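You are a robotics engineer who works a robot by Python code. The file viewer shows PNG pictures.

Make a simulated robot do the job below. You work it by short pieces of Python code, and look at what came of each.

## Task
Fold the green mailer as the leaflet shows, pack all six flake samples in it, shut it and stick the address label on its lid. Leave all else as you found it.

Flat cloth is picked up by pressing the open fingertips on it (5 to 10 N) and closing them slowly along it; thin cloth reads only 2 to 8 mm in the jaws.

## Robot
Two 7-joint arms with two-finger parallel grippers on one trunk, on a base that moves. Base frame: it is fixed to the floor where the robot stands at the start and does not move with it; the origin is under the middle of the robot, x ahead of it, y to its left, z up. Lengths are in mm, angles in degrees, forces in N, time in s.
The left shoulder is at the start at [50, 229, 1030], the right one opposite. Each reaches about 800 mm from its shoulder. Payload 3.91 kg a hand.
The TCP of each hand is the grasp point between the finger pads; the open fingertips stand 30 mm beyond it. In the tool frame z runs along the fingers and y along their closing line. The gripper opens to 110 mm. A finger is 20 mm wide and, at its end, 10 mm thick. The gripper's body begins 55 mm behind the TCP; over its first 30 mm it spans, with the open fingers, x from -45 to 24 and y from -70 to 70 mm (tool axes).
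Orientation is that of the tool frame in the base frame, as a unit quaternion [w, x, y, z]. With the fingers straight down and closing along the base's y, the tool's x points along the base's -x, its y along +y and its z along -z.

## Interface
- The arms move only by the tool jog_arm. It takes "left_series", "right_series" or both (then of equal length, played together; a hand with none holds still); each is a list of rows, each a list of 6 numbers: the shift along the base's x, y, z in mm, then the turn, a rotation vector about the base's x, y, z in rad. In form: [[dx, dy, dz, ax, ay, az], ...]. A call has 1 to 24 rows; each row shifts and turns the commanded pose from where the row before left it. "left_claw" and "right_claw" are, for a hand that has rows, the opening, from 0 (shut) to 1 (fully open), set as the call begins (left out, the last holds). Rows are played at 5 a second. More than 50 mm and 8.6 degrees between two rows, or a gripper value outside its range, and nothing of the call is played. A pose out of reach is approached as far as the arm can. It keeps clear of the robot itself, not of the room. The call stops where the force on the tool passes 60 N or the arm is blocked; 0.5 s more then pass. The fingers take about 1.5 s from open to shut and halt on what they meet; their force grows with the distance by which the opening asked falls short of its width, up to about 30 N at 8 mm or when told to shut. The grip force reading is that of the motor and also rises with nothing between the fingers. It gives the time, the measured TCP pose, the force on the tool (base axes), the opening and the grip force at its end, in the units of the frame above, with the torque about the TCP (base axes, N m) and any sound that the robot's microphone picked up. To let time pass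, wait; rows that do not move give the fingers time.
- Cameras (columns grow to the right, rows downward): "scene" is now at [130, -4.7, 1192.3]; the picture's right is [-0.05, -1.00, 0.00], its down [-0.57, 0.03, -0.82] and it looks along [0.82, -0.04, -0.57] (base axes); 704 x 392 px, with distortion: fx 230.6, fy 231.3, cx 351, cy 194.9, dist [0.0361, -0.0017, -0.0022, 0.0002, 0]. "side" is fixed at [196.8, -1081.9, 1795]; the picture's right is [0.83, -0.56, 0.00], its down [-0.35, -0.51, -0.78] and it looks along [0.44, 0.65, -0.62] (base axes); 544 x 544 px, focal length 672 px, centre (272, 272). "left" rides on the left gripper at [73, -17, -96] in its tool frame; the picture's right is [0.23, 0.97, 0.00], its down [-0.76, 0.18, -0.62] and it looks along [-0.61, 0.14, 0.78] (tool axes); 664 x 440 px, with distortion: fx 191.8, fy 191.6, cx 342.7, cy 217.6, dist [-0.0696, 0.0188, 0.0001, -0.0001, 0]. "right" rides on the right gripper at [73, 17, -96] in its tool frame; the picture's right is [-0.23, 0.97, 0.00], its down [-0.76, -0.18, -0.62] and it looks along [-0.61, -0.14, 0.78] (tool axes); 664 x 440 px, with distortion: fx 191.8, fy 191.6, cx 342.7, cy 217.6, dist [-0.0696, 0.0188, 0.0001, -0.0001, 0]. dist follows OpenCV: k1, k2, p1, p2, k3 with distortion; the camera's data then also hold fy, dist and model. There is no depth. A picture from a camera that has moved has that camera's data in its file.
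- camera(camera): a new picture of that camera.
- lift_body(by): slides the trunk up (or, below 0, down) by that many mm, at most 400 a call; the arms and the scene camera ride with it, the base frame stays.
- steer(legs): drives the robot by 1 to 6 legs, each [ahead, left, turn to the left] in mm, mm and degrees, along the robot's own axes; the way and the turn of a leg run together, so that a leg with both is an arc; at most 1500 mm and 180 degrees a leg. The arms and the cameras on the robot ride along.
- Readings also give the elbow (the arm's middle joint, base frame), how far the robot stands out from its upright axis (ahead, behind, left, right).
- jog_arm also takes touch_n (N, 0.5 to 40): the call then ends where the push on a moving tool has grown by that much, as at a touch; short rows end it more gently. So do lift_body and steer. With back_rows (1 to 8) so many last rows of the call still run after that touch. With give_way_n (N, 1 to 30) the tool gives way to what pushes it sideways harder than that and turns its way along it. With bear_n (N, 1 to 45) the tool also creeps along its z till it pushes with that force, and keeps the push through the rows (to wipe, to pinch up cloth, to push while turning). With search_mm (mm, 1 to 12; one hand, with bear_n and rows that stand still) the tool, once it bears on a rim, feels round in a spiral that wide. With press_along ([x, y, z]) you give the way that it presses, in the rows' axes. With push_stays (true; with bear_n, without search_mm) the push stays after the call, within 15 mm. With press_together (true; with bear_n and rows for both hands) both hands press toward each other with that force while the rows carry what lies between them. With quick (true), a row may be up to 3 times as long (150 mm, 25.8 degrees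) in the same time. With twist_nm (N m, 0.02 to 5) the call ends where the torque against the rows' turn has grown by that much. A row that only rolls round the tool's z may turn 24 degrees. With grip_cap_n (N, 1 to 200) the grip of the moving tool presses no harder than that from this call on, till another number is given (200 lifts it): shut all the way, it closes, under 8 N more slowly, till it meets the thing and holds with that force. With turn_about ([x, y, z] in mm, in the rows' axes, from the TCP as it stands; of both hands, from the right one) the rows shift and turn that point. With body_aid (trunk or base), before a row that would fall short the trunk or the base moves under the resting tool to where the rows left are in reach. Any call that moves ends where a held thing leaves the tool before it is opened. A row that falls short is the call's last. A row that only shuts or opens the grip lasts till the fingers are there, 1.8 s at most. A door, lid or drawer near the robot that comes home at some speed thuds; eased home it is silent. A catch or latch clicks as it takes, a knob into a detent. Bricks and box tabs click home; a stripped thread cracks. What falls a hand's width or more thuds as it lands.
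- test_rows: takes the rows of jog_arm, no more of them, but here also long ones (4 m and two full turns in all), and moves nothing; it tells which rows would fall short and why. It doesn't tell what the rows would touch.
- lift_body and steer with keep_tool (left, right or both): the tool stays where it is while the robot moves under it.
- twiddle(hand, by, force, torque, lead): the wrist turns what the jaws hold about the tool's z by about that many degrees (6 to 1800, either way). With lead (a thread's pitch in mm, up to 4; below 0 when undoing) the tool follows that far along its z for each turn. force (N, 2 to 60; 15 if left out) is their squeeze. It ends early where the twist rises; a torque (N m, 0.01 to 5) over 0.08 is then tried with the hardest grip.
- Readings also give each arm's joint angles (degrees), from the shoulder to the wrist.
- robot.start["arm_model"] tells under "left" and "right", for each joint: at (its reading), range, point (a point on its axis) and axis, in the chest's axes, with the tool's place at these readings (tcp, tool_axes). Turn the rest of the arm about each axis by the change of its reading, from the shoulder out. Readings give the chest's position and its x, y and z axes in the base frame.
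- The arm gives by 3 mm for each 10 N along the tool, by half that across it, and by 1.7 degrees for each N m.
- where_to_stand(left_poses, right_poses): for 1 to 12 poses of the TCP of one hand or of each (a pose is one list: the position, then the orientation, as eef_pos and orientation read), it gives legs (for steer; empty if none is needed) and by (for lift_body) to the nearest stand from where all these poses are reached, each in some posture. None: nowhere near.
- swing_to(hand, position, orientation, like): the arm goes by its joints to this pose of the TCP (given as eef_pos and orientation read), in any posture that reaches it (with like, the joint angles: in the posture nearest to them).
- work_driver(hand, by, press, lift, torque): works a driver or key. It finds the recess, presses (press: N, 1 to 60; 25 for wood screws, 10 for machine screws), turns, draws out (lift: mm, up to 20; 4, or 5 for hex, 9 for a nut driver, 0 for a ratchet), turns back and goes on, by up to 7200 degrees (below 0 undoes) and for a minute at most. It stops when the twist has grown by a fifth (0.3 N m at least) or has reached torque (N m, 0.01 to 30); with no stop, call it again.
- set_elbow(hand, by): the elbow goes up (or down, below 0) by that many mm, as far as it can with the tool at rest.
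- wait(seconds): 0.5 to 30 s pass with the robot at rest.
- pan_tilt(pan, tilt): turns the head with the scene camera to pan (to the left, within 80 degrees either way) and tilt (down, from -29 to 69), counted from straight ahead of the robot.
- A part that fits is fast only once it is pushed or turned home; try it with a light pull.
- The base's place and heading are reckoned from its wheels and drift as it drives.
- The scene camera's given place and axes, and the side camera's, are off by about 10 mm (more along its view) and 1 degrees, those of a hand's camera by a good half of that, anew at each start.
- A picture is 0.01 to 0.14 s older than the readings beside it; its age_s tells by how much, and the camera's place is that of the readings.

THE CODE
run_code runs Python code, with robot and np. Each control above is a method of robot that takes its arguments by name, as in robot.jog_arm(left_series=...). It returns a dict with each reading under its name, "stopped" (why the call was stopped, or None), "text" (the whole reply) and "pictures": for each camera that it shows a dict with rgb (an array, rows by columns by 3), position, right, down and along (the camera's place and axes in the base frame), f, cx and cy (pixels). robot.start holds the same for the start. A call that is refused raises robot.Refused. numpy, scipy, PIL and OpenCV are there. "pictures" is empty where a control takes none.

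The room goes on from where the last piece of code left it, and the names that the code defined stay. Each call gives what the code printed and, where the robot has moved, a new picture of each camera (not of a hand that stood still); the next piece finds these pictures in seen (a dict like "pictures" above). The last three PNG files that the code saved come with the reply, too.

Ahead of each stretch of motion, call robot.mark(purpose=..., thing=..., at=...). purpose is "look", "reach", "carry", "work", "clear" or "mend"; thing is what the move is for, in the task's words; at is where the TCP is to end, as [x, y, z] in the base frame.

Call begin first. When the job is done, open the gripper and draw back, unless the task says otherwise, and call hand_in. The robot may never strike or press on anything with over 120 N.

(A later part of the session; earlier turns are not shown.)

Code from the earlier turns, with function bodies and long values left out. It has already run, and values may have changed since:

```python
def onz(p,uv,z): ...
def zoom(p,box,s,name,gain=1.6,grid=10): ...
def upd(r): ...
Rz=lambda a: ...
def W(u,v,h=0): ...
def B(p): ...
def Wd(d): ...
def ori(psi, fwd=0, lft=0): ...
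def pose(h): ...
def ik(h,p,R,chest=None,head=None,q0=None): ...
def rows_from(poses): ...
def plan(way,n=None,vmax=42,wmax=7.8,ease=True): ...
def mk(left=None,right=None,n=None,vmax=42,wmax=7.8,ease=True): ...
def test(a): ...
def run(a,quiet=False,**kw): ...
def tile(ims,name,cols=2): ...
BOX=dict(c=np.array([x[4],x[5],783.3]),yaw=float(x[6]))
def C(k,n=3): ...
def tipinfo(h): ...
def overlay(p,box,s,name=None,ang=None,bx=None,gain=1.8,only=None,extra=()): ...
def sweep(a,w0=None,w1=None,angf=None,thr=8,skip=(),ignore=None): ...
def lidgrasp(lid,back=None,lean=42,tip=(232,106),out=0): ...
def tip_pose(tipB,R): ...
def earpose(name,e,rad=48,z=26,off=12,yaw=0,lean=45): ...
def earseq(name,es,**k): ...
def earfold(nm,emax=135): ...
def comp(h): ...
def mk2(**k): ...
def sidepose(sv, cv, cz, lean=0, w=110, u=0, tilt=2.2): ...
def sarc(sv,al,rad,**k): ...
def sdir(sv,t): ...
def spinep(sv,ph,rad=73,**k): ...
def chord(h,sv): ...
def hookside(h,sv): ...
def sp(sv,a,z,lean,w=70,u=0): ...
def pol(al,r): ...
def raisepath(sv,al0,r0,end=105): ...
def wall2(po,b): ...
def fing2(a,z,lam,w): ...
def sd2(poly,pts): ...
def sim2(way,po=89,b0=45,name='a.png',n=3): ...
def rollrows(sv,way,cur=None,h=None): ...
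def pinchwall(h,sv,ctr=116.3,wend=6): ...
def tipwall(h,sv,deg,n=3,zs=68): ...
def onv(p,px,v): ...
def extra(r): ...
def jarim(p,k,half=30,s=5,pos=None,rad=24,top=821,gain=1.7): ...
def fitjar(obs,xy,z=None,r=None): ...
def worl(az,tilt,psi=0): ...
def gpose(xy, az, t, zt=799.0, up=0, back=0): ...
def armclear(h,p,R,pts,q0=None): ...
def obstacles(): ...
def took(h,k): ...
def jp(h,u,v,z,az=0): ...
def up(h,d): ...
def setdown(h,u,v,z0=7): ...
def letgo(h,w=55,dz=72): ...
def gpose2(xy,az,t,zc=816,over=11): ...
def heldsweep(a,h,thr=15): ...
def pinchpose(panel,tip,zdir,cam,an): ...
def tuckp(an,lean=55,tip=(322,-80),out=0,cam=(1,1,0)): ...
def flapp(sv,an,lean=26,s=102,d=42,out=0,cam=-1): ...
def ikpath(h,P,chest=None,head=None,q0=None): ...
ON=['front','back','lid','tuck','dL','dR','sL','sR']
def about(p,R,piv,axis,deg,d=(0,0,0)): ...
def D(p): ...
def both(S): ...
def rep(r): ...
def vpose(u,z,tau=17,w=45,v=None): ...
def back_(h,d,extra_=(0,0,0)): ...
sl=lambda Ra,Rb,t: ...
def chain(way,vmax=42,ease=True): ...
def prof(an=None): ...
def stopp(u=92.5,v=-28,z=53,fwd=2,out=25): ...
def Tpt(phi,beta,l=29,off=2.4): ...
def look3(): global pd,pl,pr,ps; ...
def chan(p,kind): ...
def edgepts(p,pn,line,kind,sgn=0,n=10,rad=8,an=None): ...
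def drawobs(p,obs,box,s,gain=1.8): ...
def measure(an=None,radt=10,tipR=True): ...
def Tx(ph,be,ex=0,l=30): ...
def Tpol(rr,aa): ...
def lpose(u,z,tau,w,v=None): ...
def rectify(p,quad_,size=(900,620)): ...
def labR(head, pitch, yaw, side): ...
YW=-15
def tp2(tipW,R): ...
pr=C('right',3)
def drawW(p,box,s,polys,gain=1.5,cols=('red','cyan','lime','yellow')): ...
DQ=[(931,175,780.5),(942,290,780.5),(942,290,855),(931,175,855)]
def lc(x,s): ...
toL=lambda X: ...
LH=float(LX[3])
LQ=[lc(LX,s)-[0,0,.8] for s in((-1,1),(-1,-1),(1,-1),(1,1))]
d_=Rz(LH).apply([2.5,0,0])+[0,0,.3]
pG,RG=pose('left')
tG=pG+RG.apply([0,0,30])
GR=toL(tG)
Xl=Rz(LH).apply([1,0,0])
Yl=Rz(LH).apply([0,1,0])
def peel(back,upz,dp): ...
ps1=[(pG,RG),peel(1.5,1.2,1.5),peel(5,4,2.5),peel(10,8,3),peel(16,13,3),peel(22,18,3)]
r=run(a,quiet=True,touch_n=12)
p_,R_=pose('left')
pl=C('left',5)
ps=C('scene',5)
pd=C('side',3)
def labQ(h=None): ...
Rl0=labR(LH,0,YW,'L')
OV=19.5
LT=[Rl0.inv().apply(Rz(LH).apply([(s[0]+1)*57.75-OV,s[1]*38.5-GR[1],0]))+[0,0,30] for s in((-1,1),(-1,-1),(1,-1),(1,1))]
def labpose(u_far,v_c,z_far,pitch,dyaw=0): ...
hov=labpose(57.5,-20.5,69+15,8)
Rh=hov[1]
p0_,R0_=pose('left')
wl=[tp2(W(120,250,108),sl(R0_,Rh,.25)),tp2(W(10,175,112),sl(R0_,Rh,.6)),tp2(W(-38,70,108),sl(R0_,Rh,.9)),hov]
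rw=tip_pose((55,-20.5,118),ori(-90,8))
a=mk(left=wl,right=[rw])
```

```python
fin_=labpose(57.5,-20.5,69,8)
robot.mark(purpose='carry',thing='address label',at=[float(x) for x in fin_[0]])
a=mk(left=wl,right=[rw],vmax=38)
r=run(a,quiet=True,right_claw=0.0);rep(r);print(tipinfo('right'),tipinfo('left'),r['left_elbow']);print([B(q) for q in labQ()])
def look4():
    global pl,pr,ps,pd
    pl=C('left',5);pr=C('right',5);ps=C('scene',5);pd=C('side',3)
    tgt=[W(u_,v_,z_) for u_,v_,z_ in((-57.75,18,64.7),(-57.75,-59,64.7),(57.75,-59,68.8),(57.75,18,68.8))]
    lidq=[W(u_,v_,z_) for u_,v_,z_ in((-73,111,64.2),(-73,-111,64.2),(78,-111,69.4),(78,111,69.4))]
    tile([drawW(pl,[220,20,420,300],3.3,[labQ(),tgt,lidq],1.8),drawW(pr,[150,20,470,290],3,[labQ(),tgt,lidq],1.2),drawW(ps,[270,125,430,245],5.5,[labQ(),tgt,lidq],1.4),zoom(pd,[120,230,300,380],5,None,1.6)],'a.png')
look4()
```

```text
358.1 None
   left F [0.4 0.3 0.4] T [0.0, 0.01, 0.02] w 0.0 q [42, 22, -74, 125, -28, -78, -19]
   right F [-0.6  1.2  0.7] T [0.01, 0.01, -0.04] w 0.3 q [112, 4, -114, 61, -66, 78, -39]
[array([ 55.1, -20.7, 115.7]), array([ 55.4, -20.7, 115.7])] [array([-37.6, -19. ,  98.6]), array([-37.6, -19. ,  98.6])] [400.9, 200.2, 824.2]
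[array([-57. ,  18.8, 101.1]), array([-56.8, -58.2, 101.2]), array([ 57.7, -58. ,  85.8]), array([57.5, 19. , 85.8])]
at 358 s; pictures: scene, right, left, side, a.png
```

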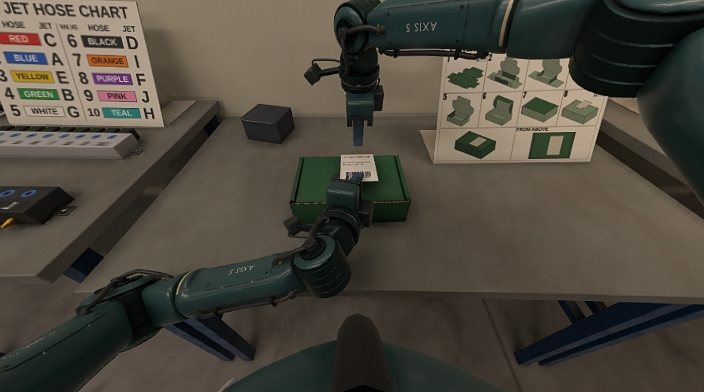

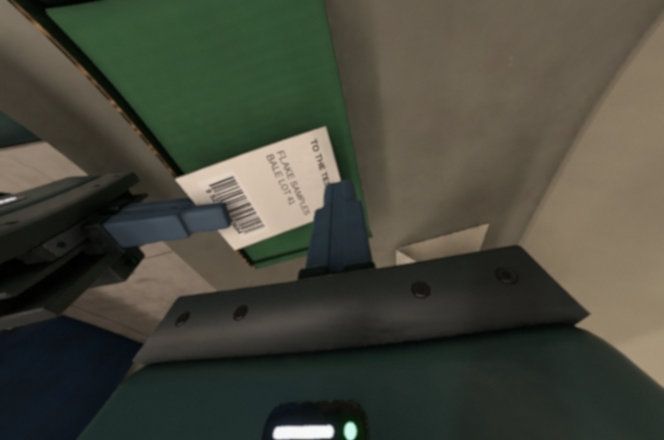

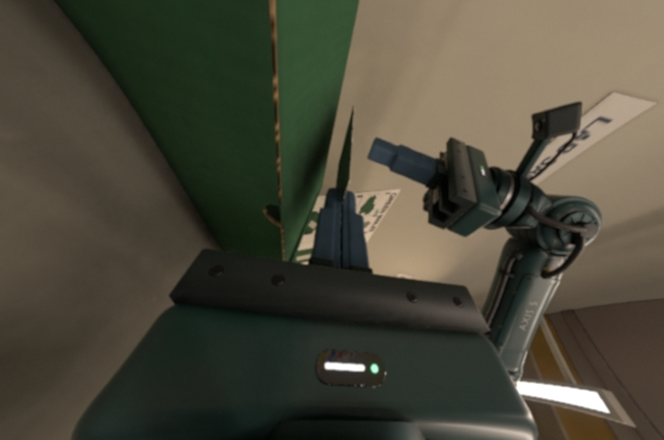

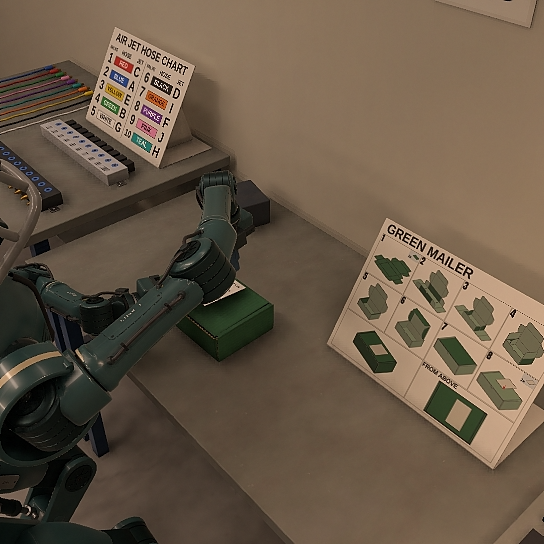

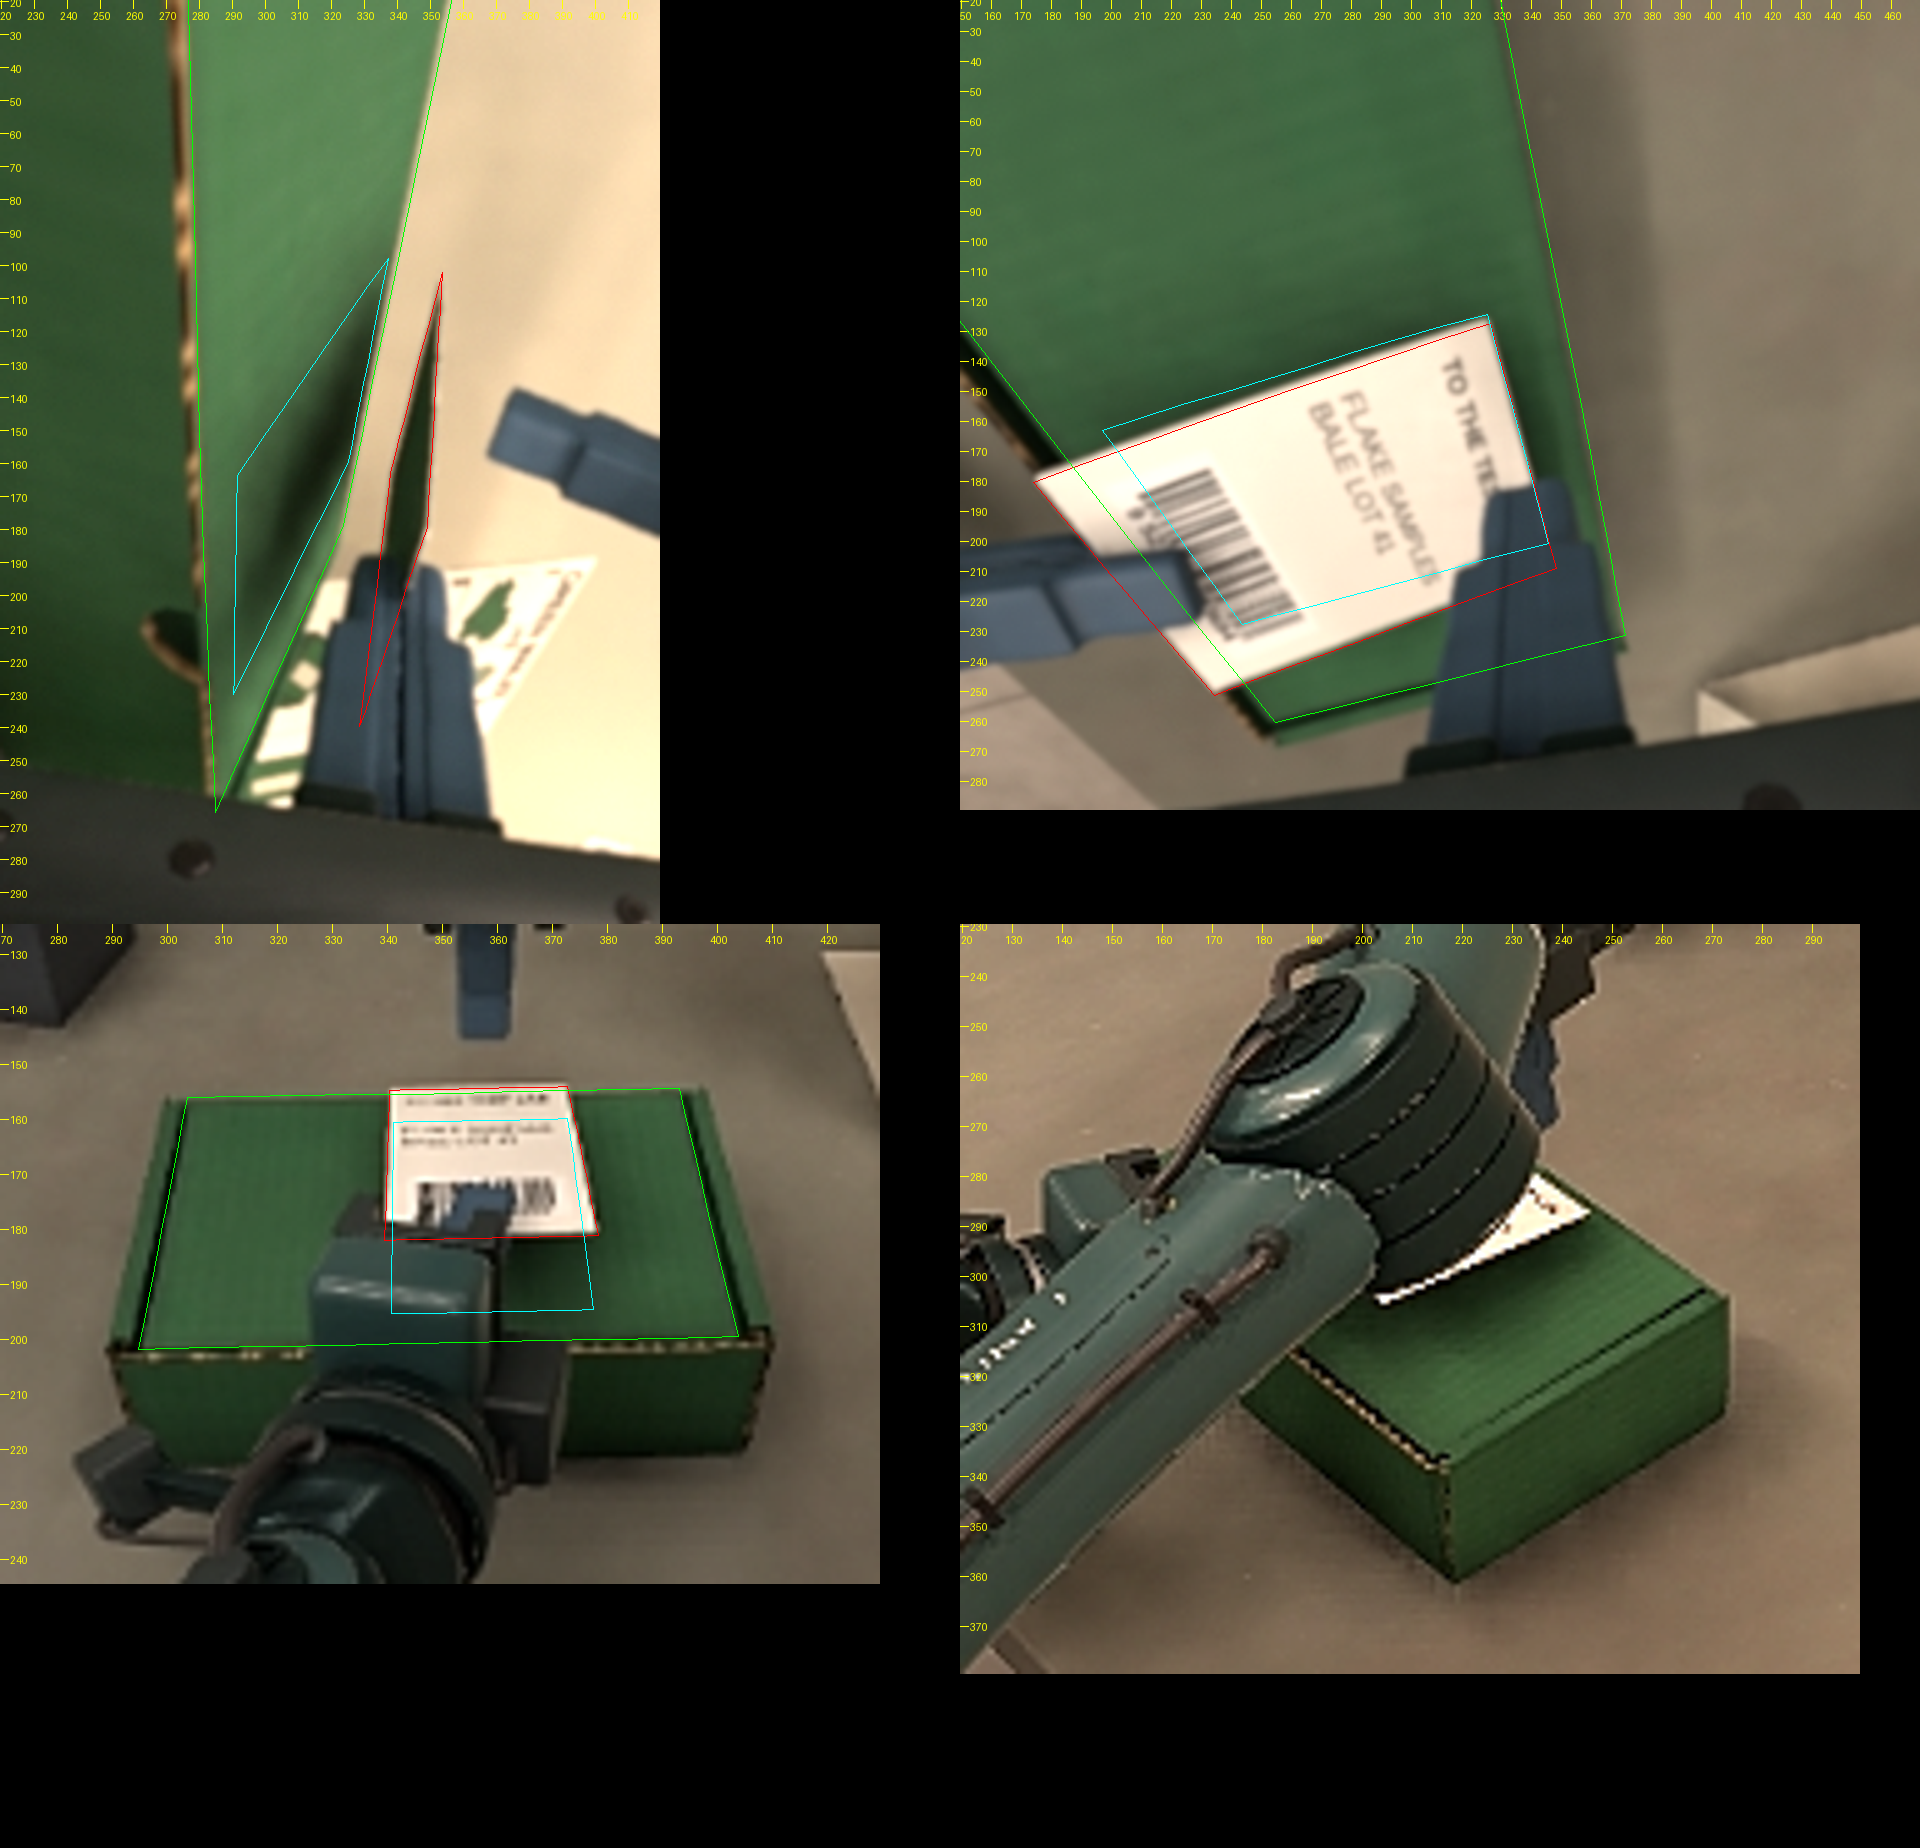

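```python
e1=onz(ps,(400,295.5),780.5);e2=onz(ps,(690,302),780.5);e0=onz(ps,(78,292),780.5);print(e0,e1,e2)
el=np.array(r['left_elbow']);dd=(e1-e0)/np.linalg.norm(e1-e0);q=e0+dd*((el-e0)@dd);print('elbow',el,'nearest edge pt',q,np.linalg.norm(el-q))
p_,R_=pose('left');wrist=p_-R_.apply([0,0,190]);print('wrist',wrist)
for t_ in(0,.25,.5,.75,1):
    x_=el+(wrist-el)*t_;q=e0+dd*((x_-e0)@dd);print(t_,x_.round(),(x_-q).round(),np.linalg.norm(x_-q).round())
for ps_ in(fin_,(fin_[0]+Wd([-45,0,8]),fin_[1])): print(ik('left',*ps_))
tile([zoom(ps,[0,200,380,392],2.5,None,1.8),zoom(pd,[0,220,220,420],4,None,2.0)],'a.png')
```

```text
[429.5 350.4 780.5] [ 489.3 -199.6  780.5] [ 546.5 -657.3  780.5]
elbow [400.9 200.2 824.2] nearest edge pt [445.3 205.  780.5] 62.50074221354748
wrist [460.5 -81.  910. ]
0 [401. 200. 824.] [-44.  -5.  44.] 63.0
0.25 [416. 130. 846.] [-37.  -4.  65.] 75.0
0.5 [431.  60. 867.] [-30.  -3.  87.] 92.0
0.75 [446. -11. 889.] [-23.  -2. 108.] 111.0
1 [460. -81. 910.] [-16.  -2. 130.] 131.0
(array([ 41.3,  22.5, -74.8, 123.4, -29.2, -76.7, -17.7]), np.float64(0.00018596780008864176), array([394.8, 201.9, 819.2]))
(array([ 38.7,  21.5, -77.8, 130.5, -33.3, -83.9, -20.2]), np.float64(0.00041330991721026623), array([386. , 195.5, 808.6]))
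at 358 s; pictures: a.png
```

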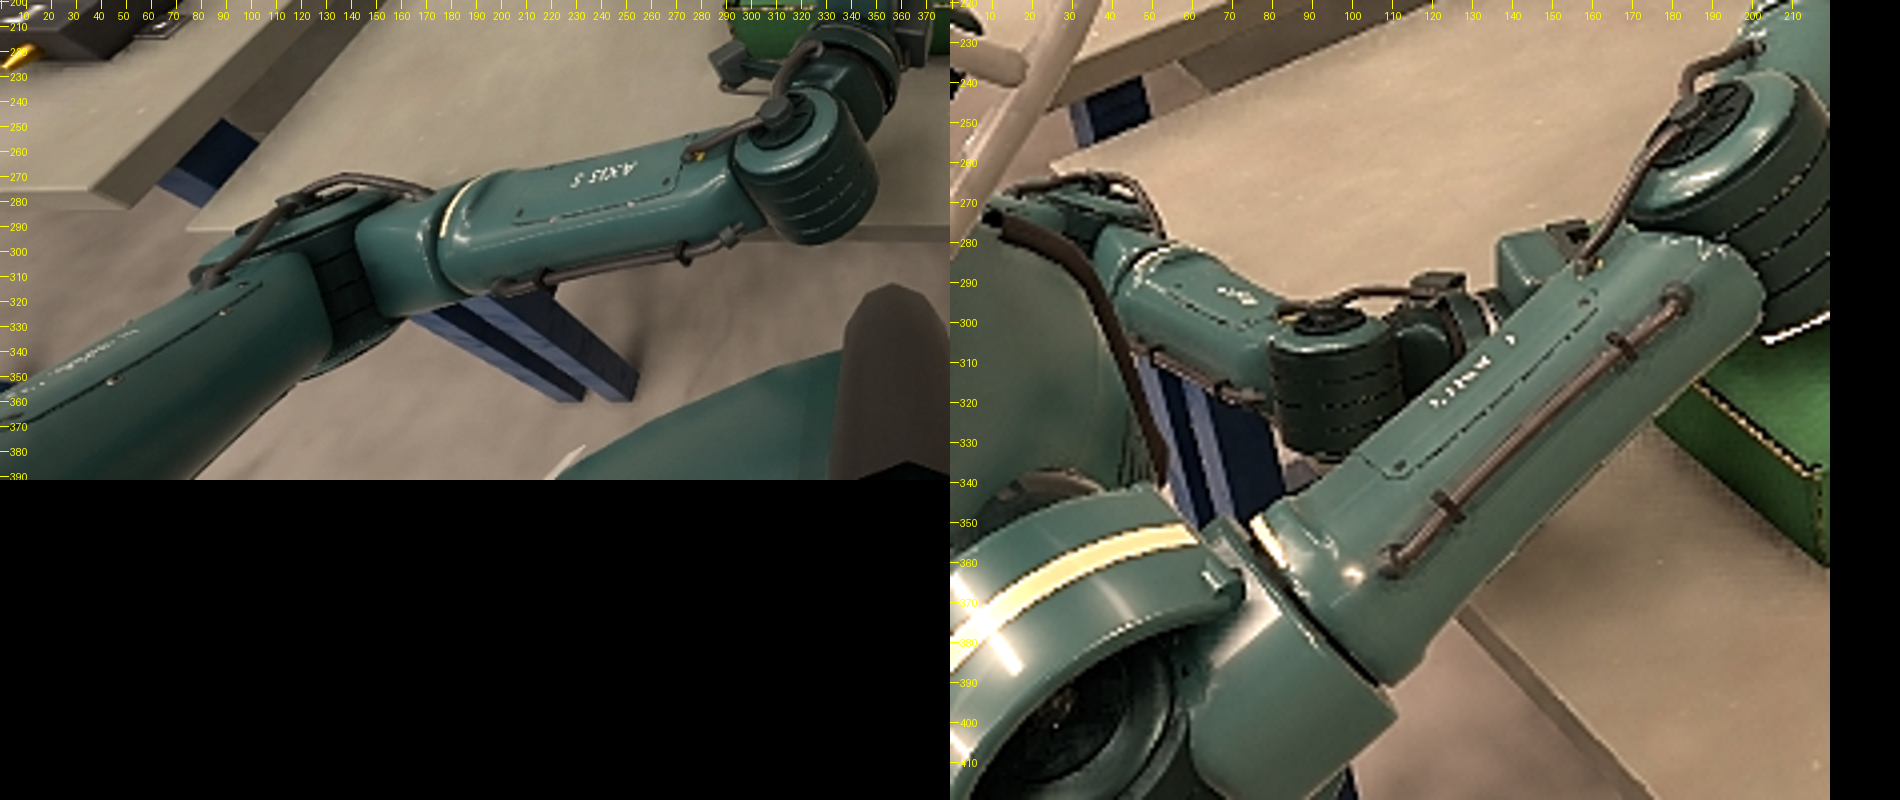

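```python
robot.mark(purpose='carry',thing='address label',at=[float(x) for x in fin_[0]])
r=robot.set_elbow(hand='left',by=55);upd(r);rep(r);print(r['left_elbow'],tipinfo('left'));print([B(q) for q in labQ()])
pl=C('left',5);pr=C('right',5);ps=C('scene',5)
tile([zoom(pr,[160,110,380,280],4.3,None,1.0),drawW(pr,[160,110,380,280],4.3,[labQ()],1.0),zoom(pr,[20,0,380,170],2.6,None,1.5),overlay(pr,[20,0,380,170],2.6,None,gain=1.5,only=ON)],'a.png')
```

```text
359.0 None
   left F [ 0.2 -0.   0.6] T [0.01, 0.02, 0.0] w 0.0 q [58, 24, -88, 125, -22, -85, -6]
   right F [0.  0.1 0.3] T [-0.01, 0.02, 0.01] w 0.3 q [112, 4, -114, 61, -66, 78, -39]
[443.2, 217.4, 882.5] [array([-36.8, -18.6,  98.6]), array([-36.8, -18.6,  98.6])]
[array([-56.1,  19.3, 101.1]), array([-56.1, -57.7, 101.4]), array([ 58.3, -57.8,  85.8]), array([58.3, 19.2, 85.4])]
at 359 s; pictures: scene, side, a.png
```

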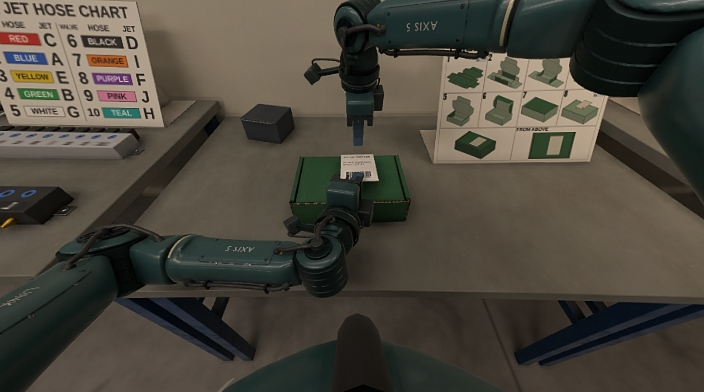

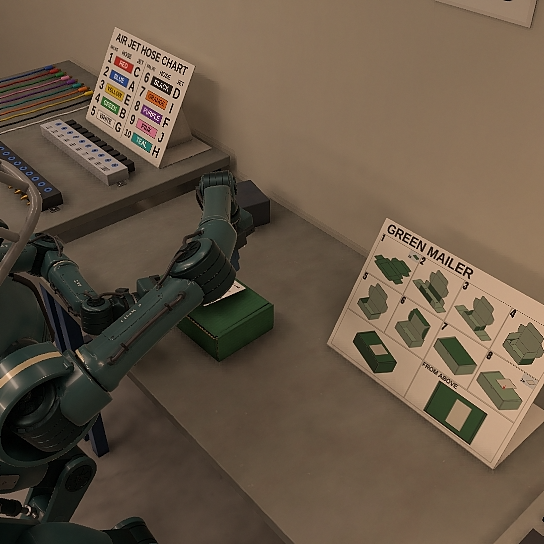

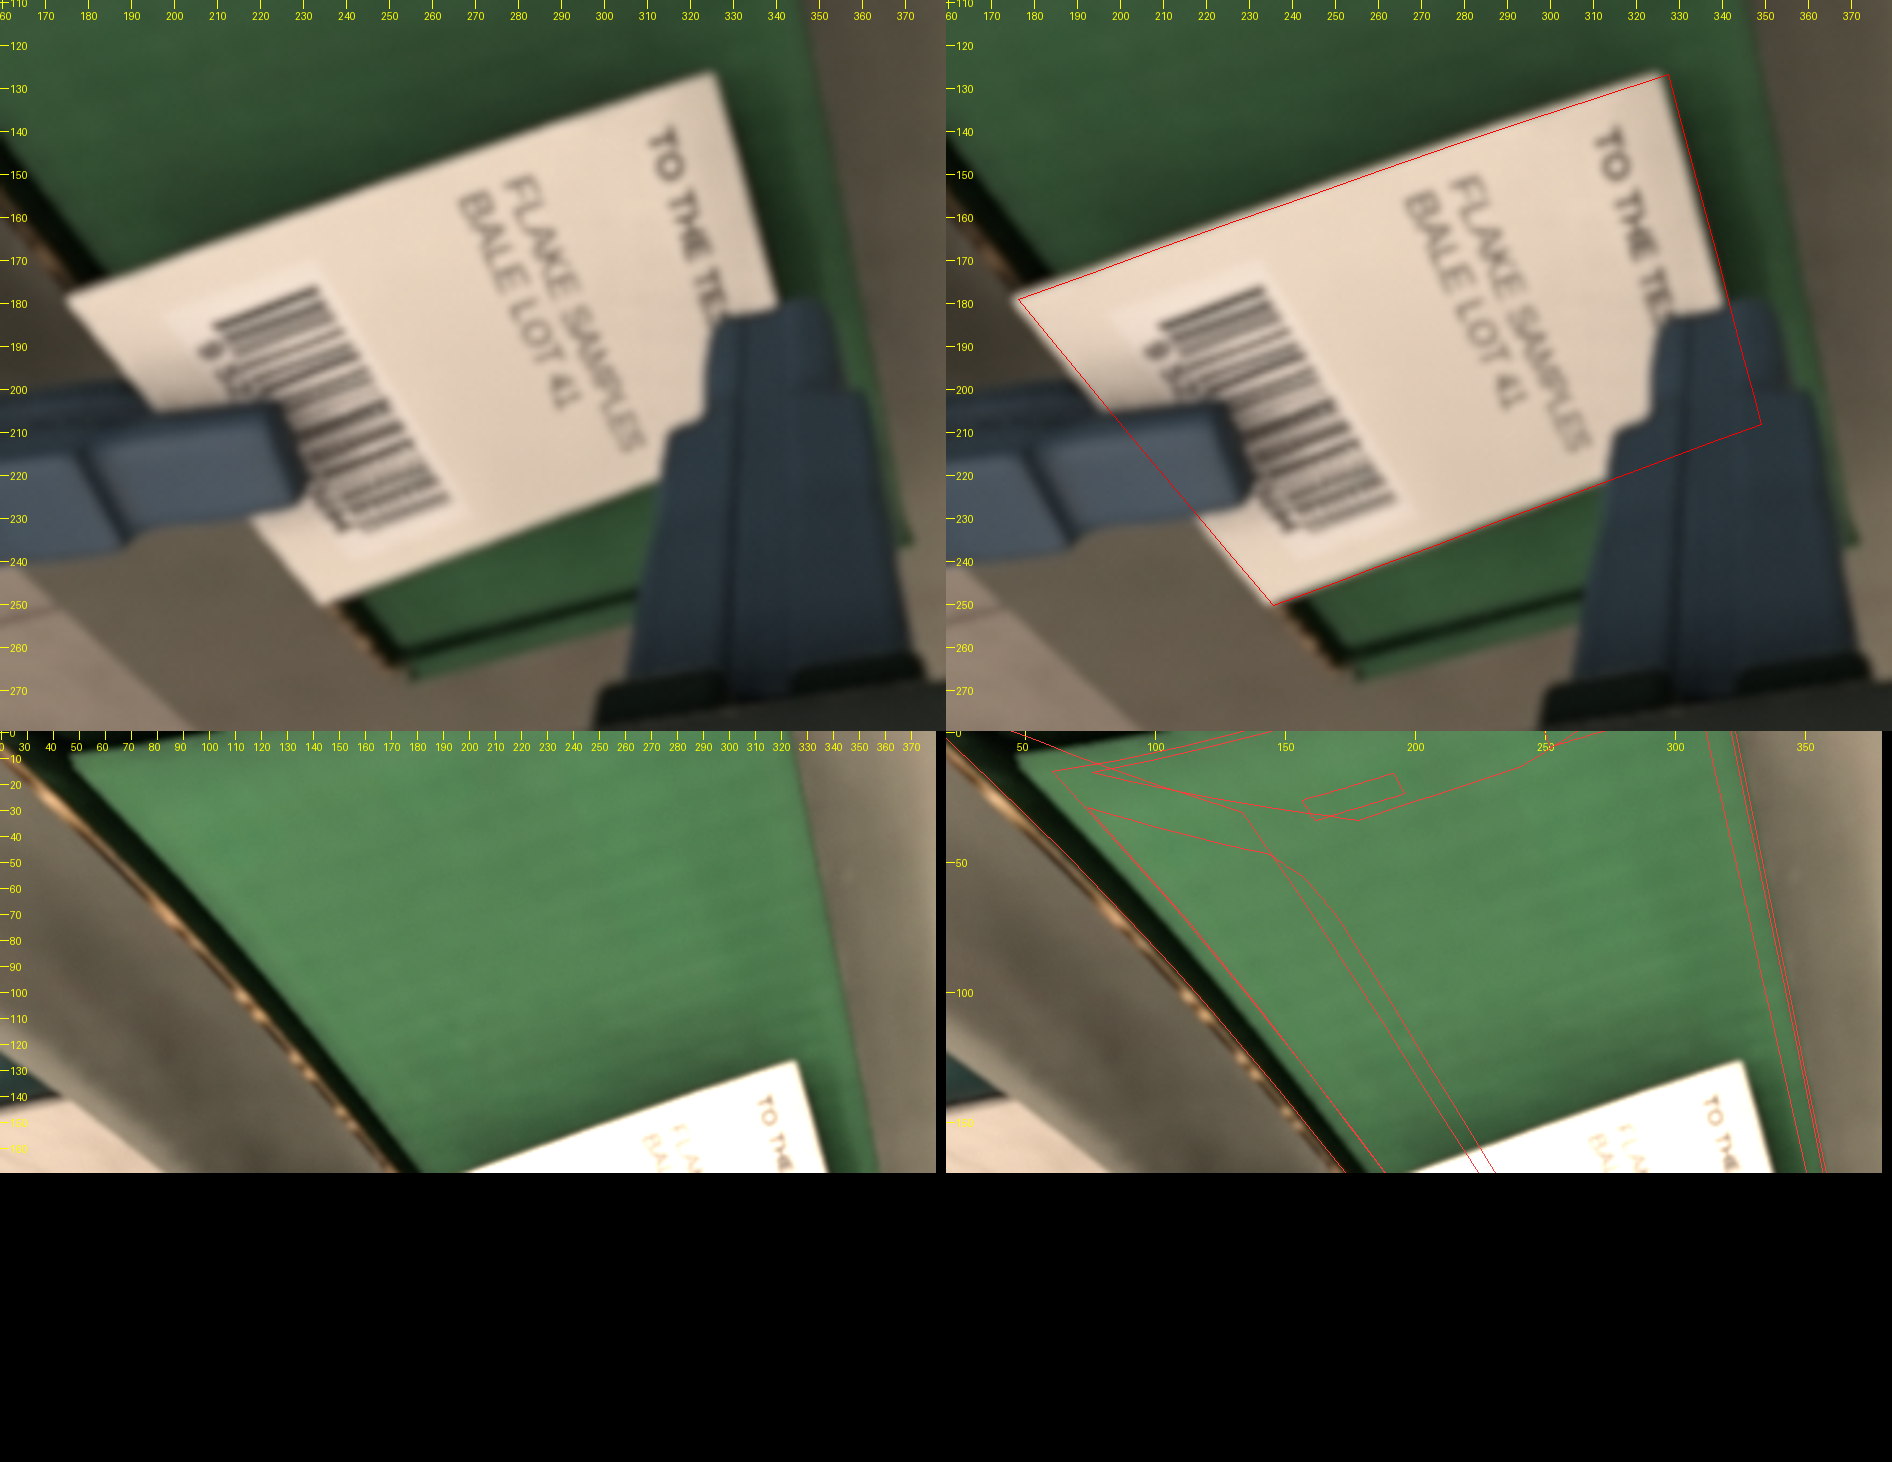

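```python
for nm,px,z_ in(('lid FL',(47,11.5),64.5),('lid FR',(253,261),64.5),('back',(326,10),69.3),('back R corner',(372,236),69.5),('spine FR outer',(255.5,268),69.5)): print(nm,B(onz(pr,px,783.3+z_)))
fin_=labpose(58,-21,69.0,8)
rw2=tip_pose((56,-20.5,86),ori(-90,8))
a=mk(left=[fin_],right=[rw2],vmax=9,n=5);test(a)
robot.mark(purpose='carry',thing='address label',at=[float(x) for x in fin_[0]])
r=run(a,quiet=True);rep(r);print(tipinfo('right'),tipinfo('left'),r['left_elbow']);print([B(q) for q in labQ()])
look4()
```

```text
lid FL [-74.  110.4  64.5]
lid FR [ -76.5 -111.3   64.5]
back [76.9 83.7 69.3]
back R corner [  77.5 -119.8   69.5]
spine FR outer [ -76.5 -119.6   69.5]
6 rows: every row is in reach
360.6 None
   left F [-0.1  0.8  0.6] T [0.0, 0.02, 0.01] w 0.0 q [57, 24, -89, 123, -24, -84, -5]
   right F [-0.5  0.1  0.2] T [0.02, -0.01, -0.04] w 0.3 q [110, 4, -115, 62, -68, 74, -38]
[array([ 55.6, -18.9,  86.7]), array([ 55.9, -18.9,  86.7])] [array([-37.1, -20.5,  81.9]), array([-37.1, -20.5,  81.9])] [440.7, 215.4, 877.2]
[array([-56.5,  17.3,  84.8]), array([-56.4, -59.7,  84.3]), array([ 58. , -59.4,  68.4]), array([57.9, 17.6, 68.9])]
at 361 s; pictures: scene, right, left, side, a.png
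```

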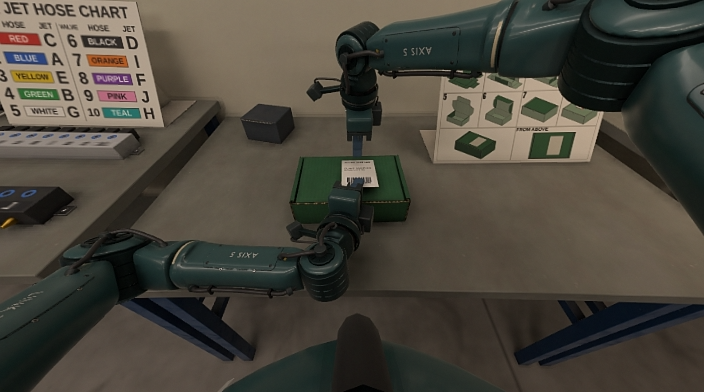

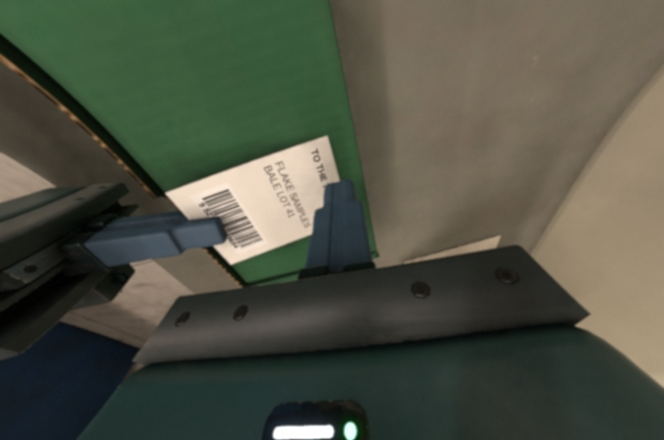

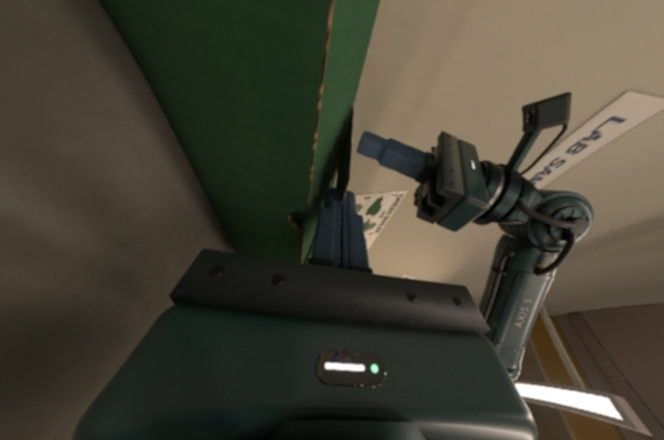

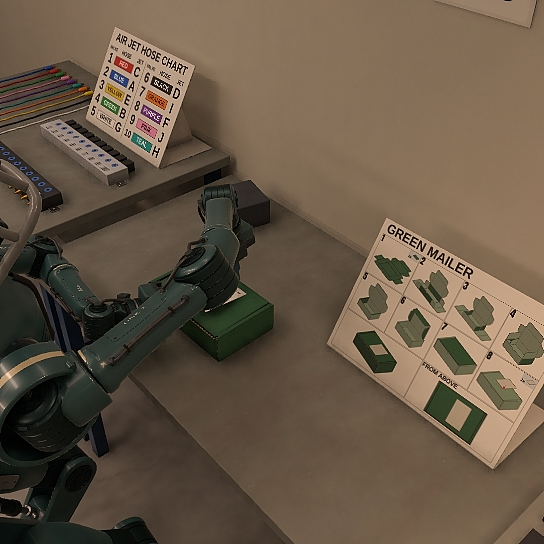

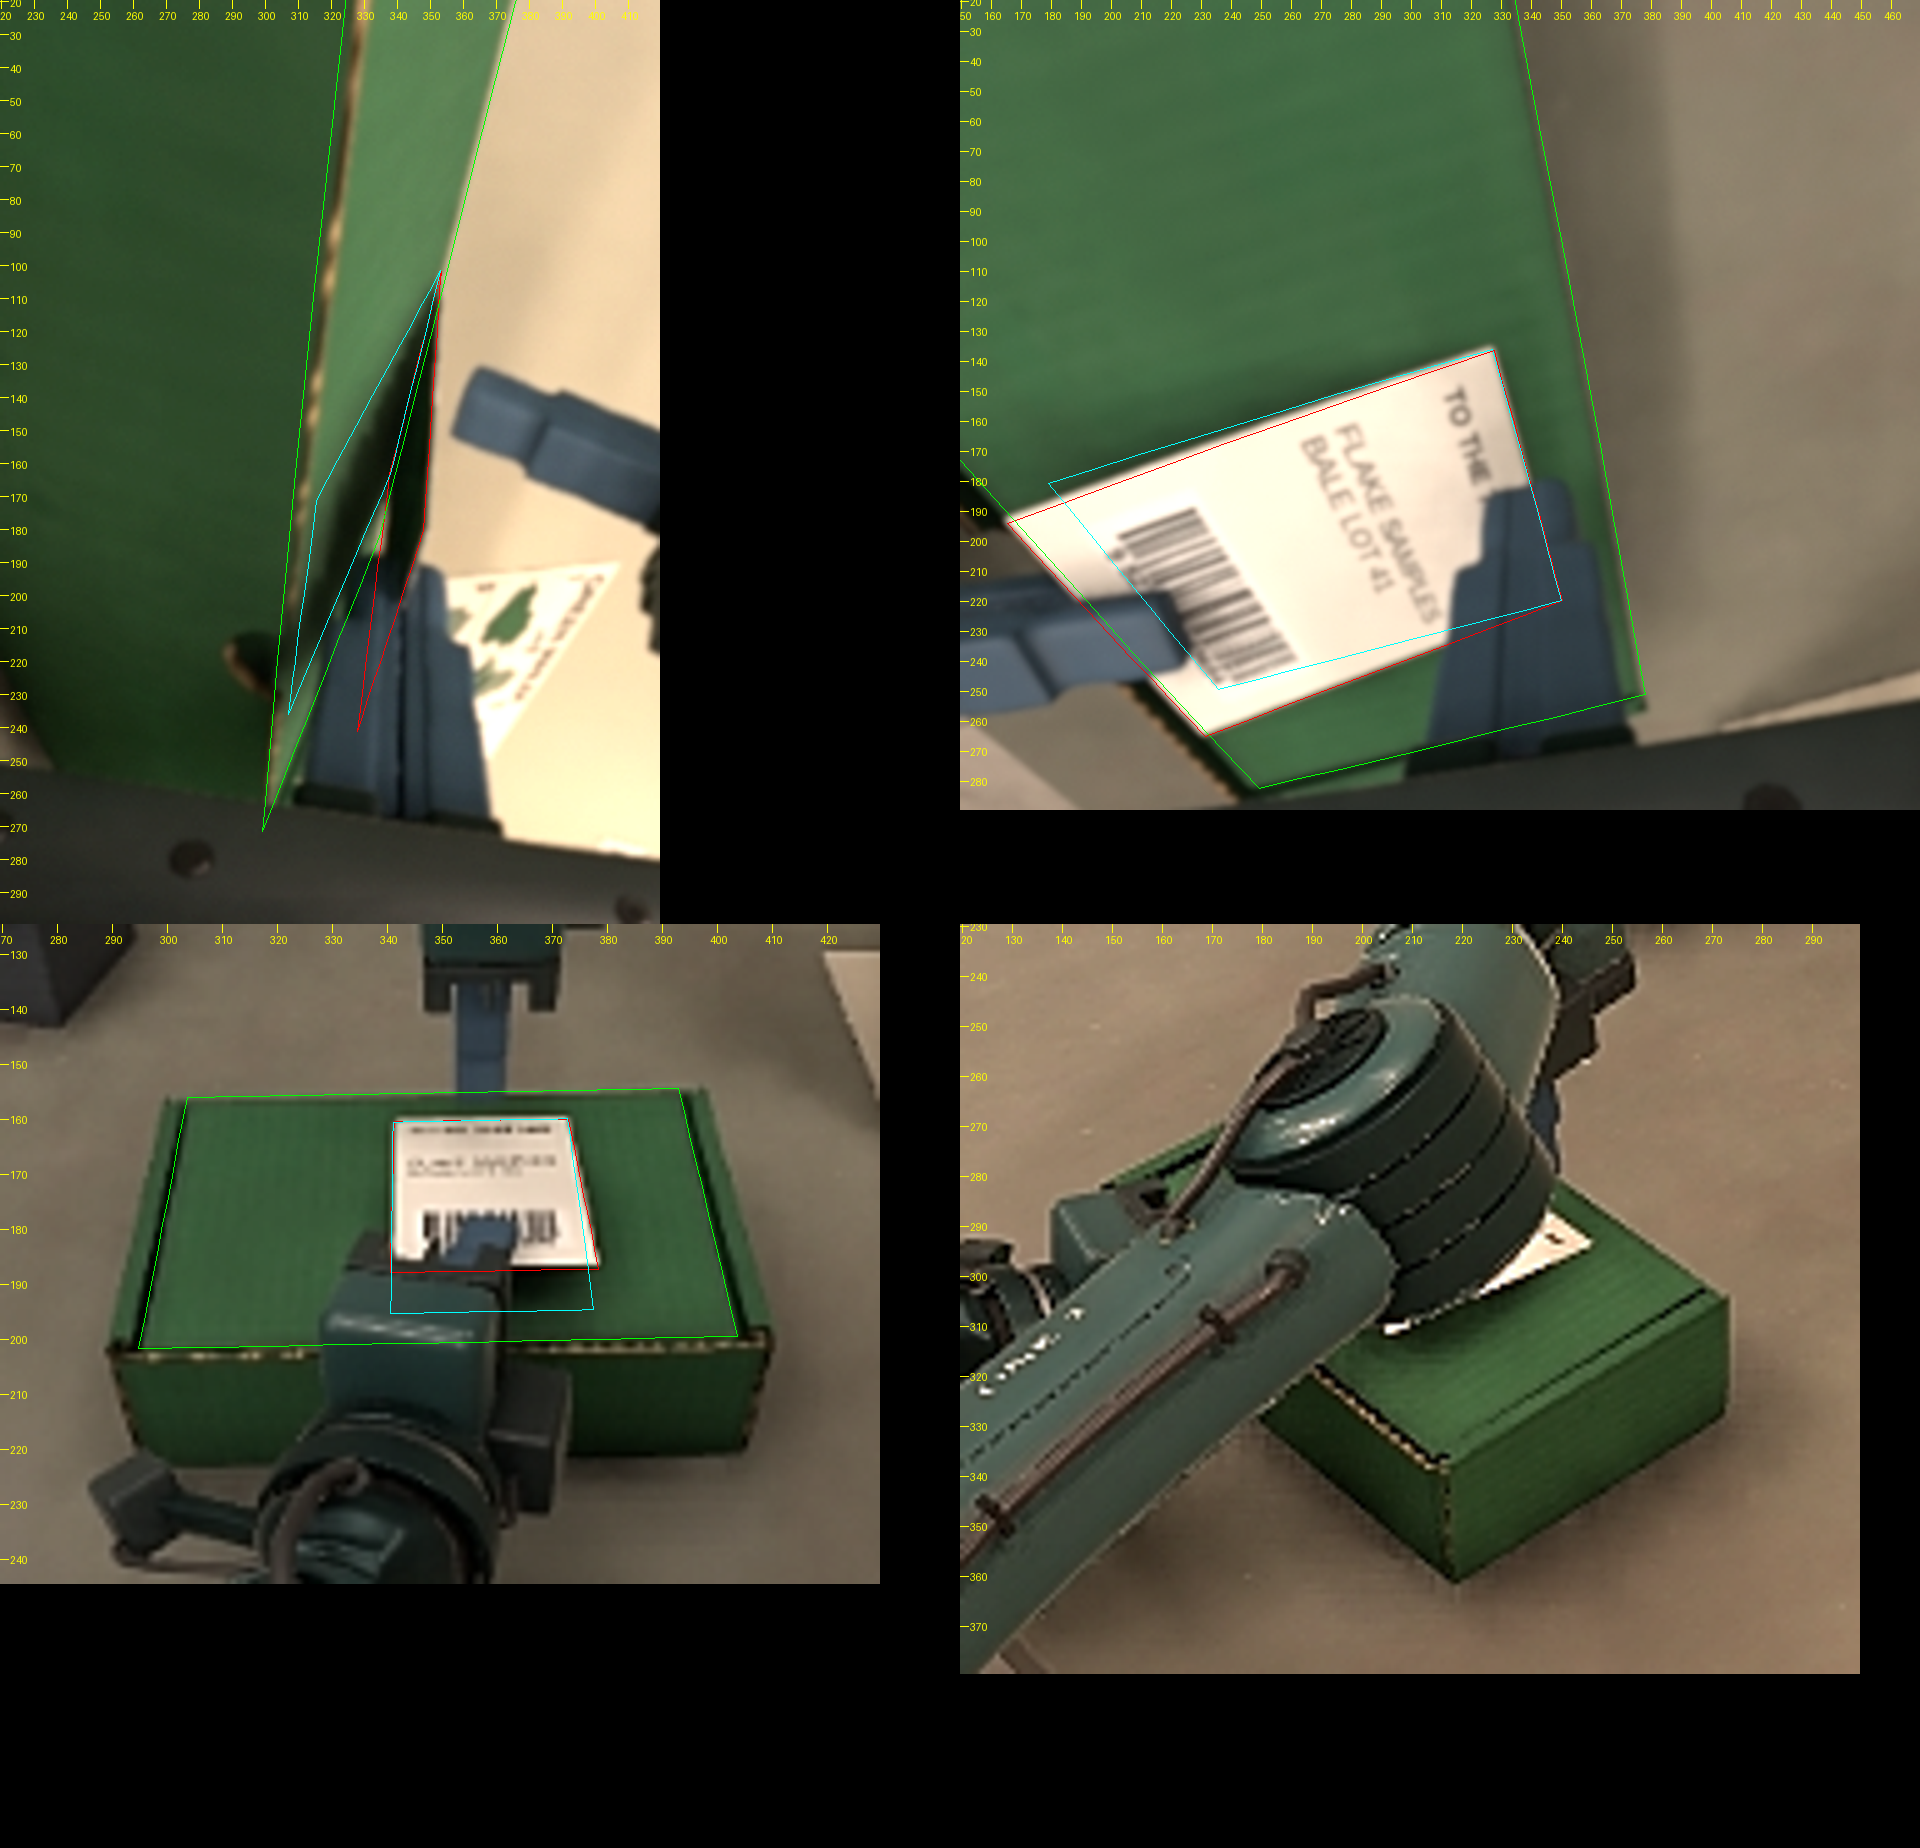

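```python
rw3=tip_pose((54.5,-20.5,73.3),ori(-90,8))
robot.mark(purpose='work',thing='address label',at=[float(x) for x in rw3[0]-[0,0,2]])
a=mk(right=[rw3],vmax=6)
r=run(a,quiet=True);rep(r);print(tipinfo('right'))
if np.linalg.norm(r['right_force'])<8:
    r=run({'right_series':[[0]*6]*4},quiet=True,bear_n=3,push_stays=True,press_along=[0,0,-1]);rep(r);print(tipinfo('right'),tipinfo('left'));print(r['text'][:400])
look4()
```

```text
361.7 None
   left F [ 0.1  0.2 -0.2] T [0.01, -0.02, 0.01] w 0.0 q [57, 24, -89, 123, -24, -84, -5]
   right F [ 0.5  0.5 -0.4] T [0.04, -0.02, -0.02] w 0.3 q [109, 5, -116, 64, -69, 73, -38]
[array([ 56.5, -21.5,  72.6]), array([ 56.8, -21.5,  72.6])]
362.7 None
   left F [ 0.2 -0.7  0.1] T [-0.04, 0.04, 0.02] w 0.0 q [57, 24, -89, 123, -24, -84, -5]
   right F [-0.4 -0.2  3.7] T [-0.06, 0.02, 0.0] w 0.3 q [108, 5, -116, 64, -69, 73, -38]
[array([ 54.7, -22.6,  70.6]), array([ 55. , -22.6,  70.6])] [array([-37. , -20.5,  81.7]), array([-37. , -20.5,  81.7])]
t: 362.7
left_eef_pos: [648.6, -102.8, 869.1]
left_orientation: [0.496, 0.553, 0.512, 0.432]
left_force: [0.3, -0.7, 0.1]
left_mean force: [0.39, 0.2, -0.62]
left_torque: [-0.05, 0.03, 0.02]
left_gripper_width: 0.0
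left_grasp_force: 10.8
left_joint angles: [56.6, 24.0, -89.1, 123.1, -24.1, -83.6, -4.8]
left_elbow: [440.7, 215.4, 877.2]
right_eef_pos: [765.2, -94.8, 883.6]
right_orientation: [0.043
at 363 s; pictures: scene, right, side, a.png
```

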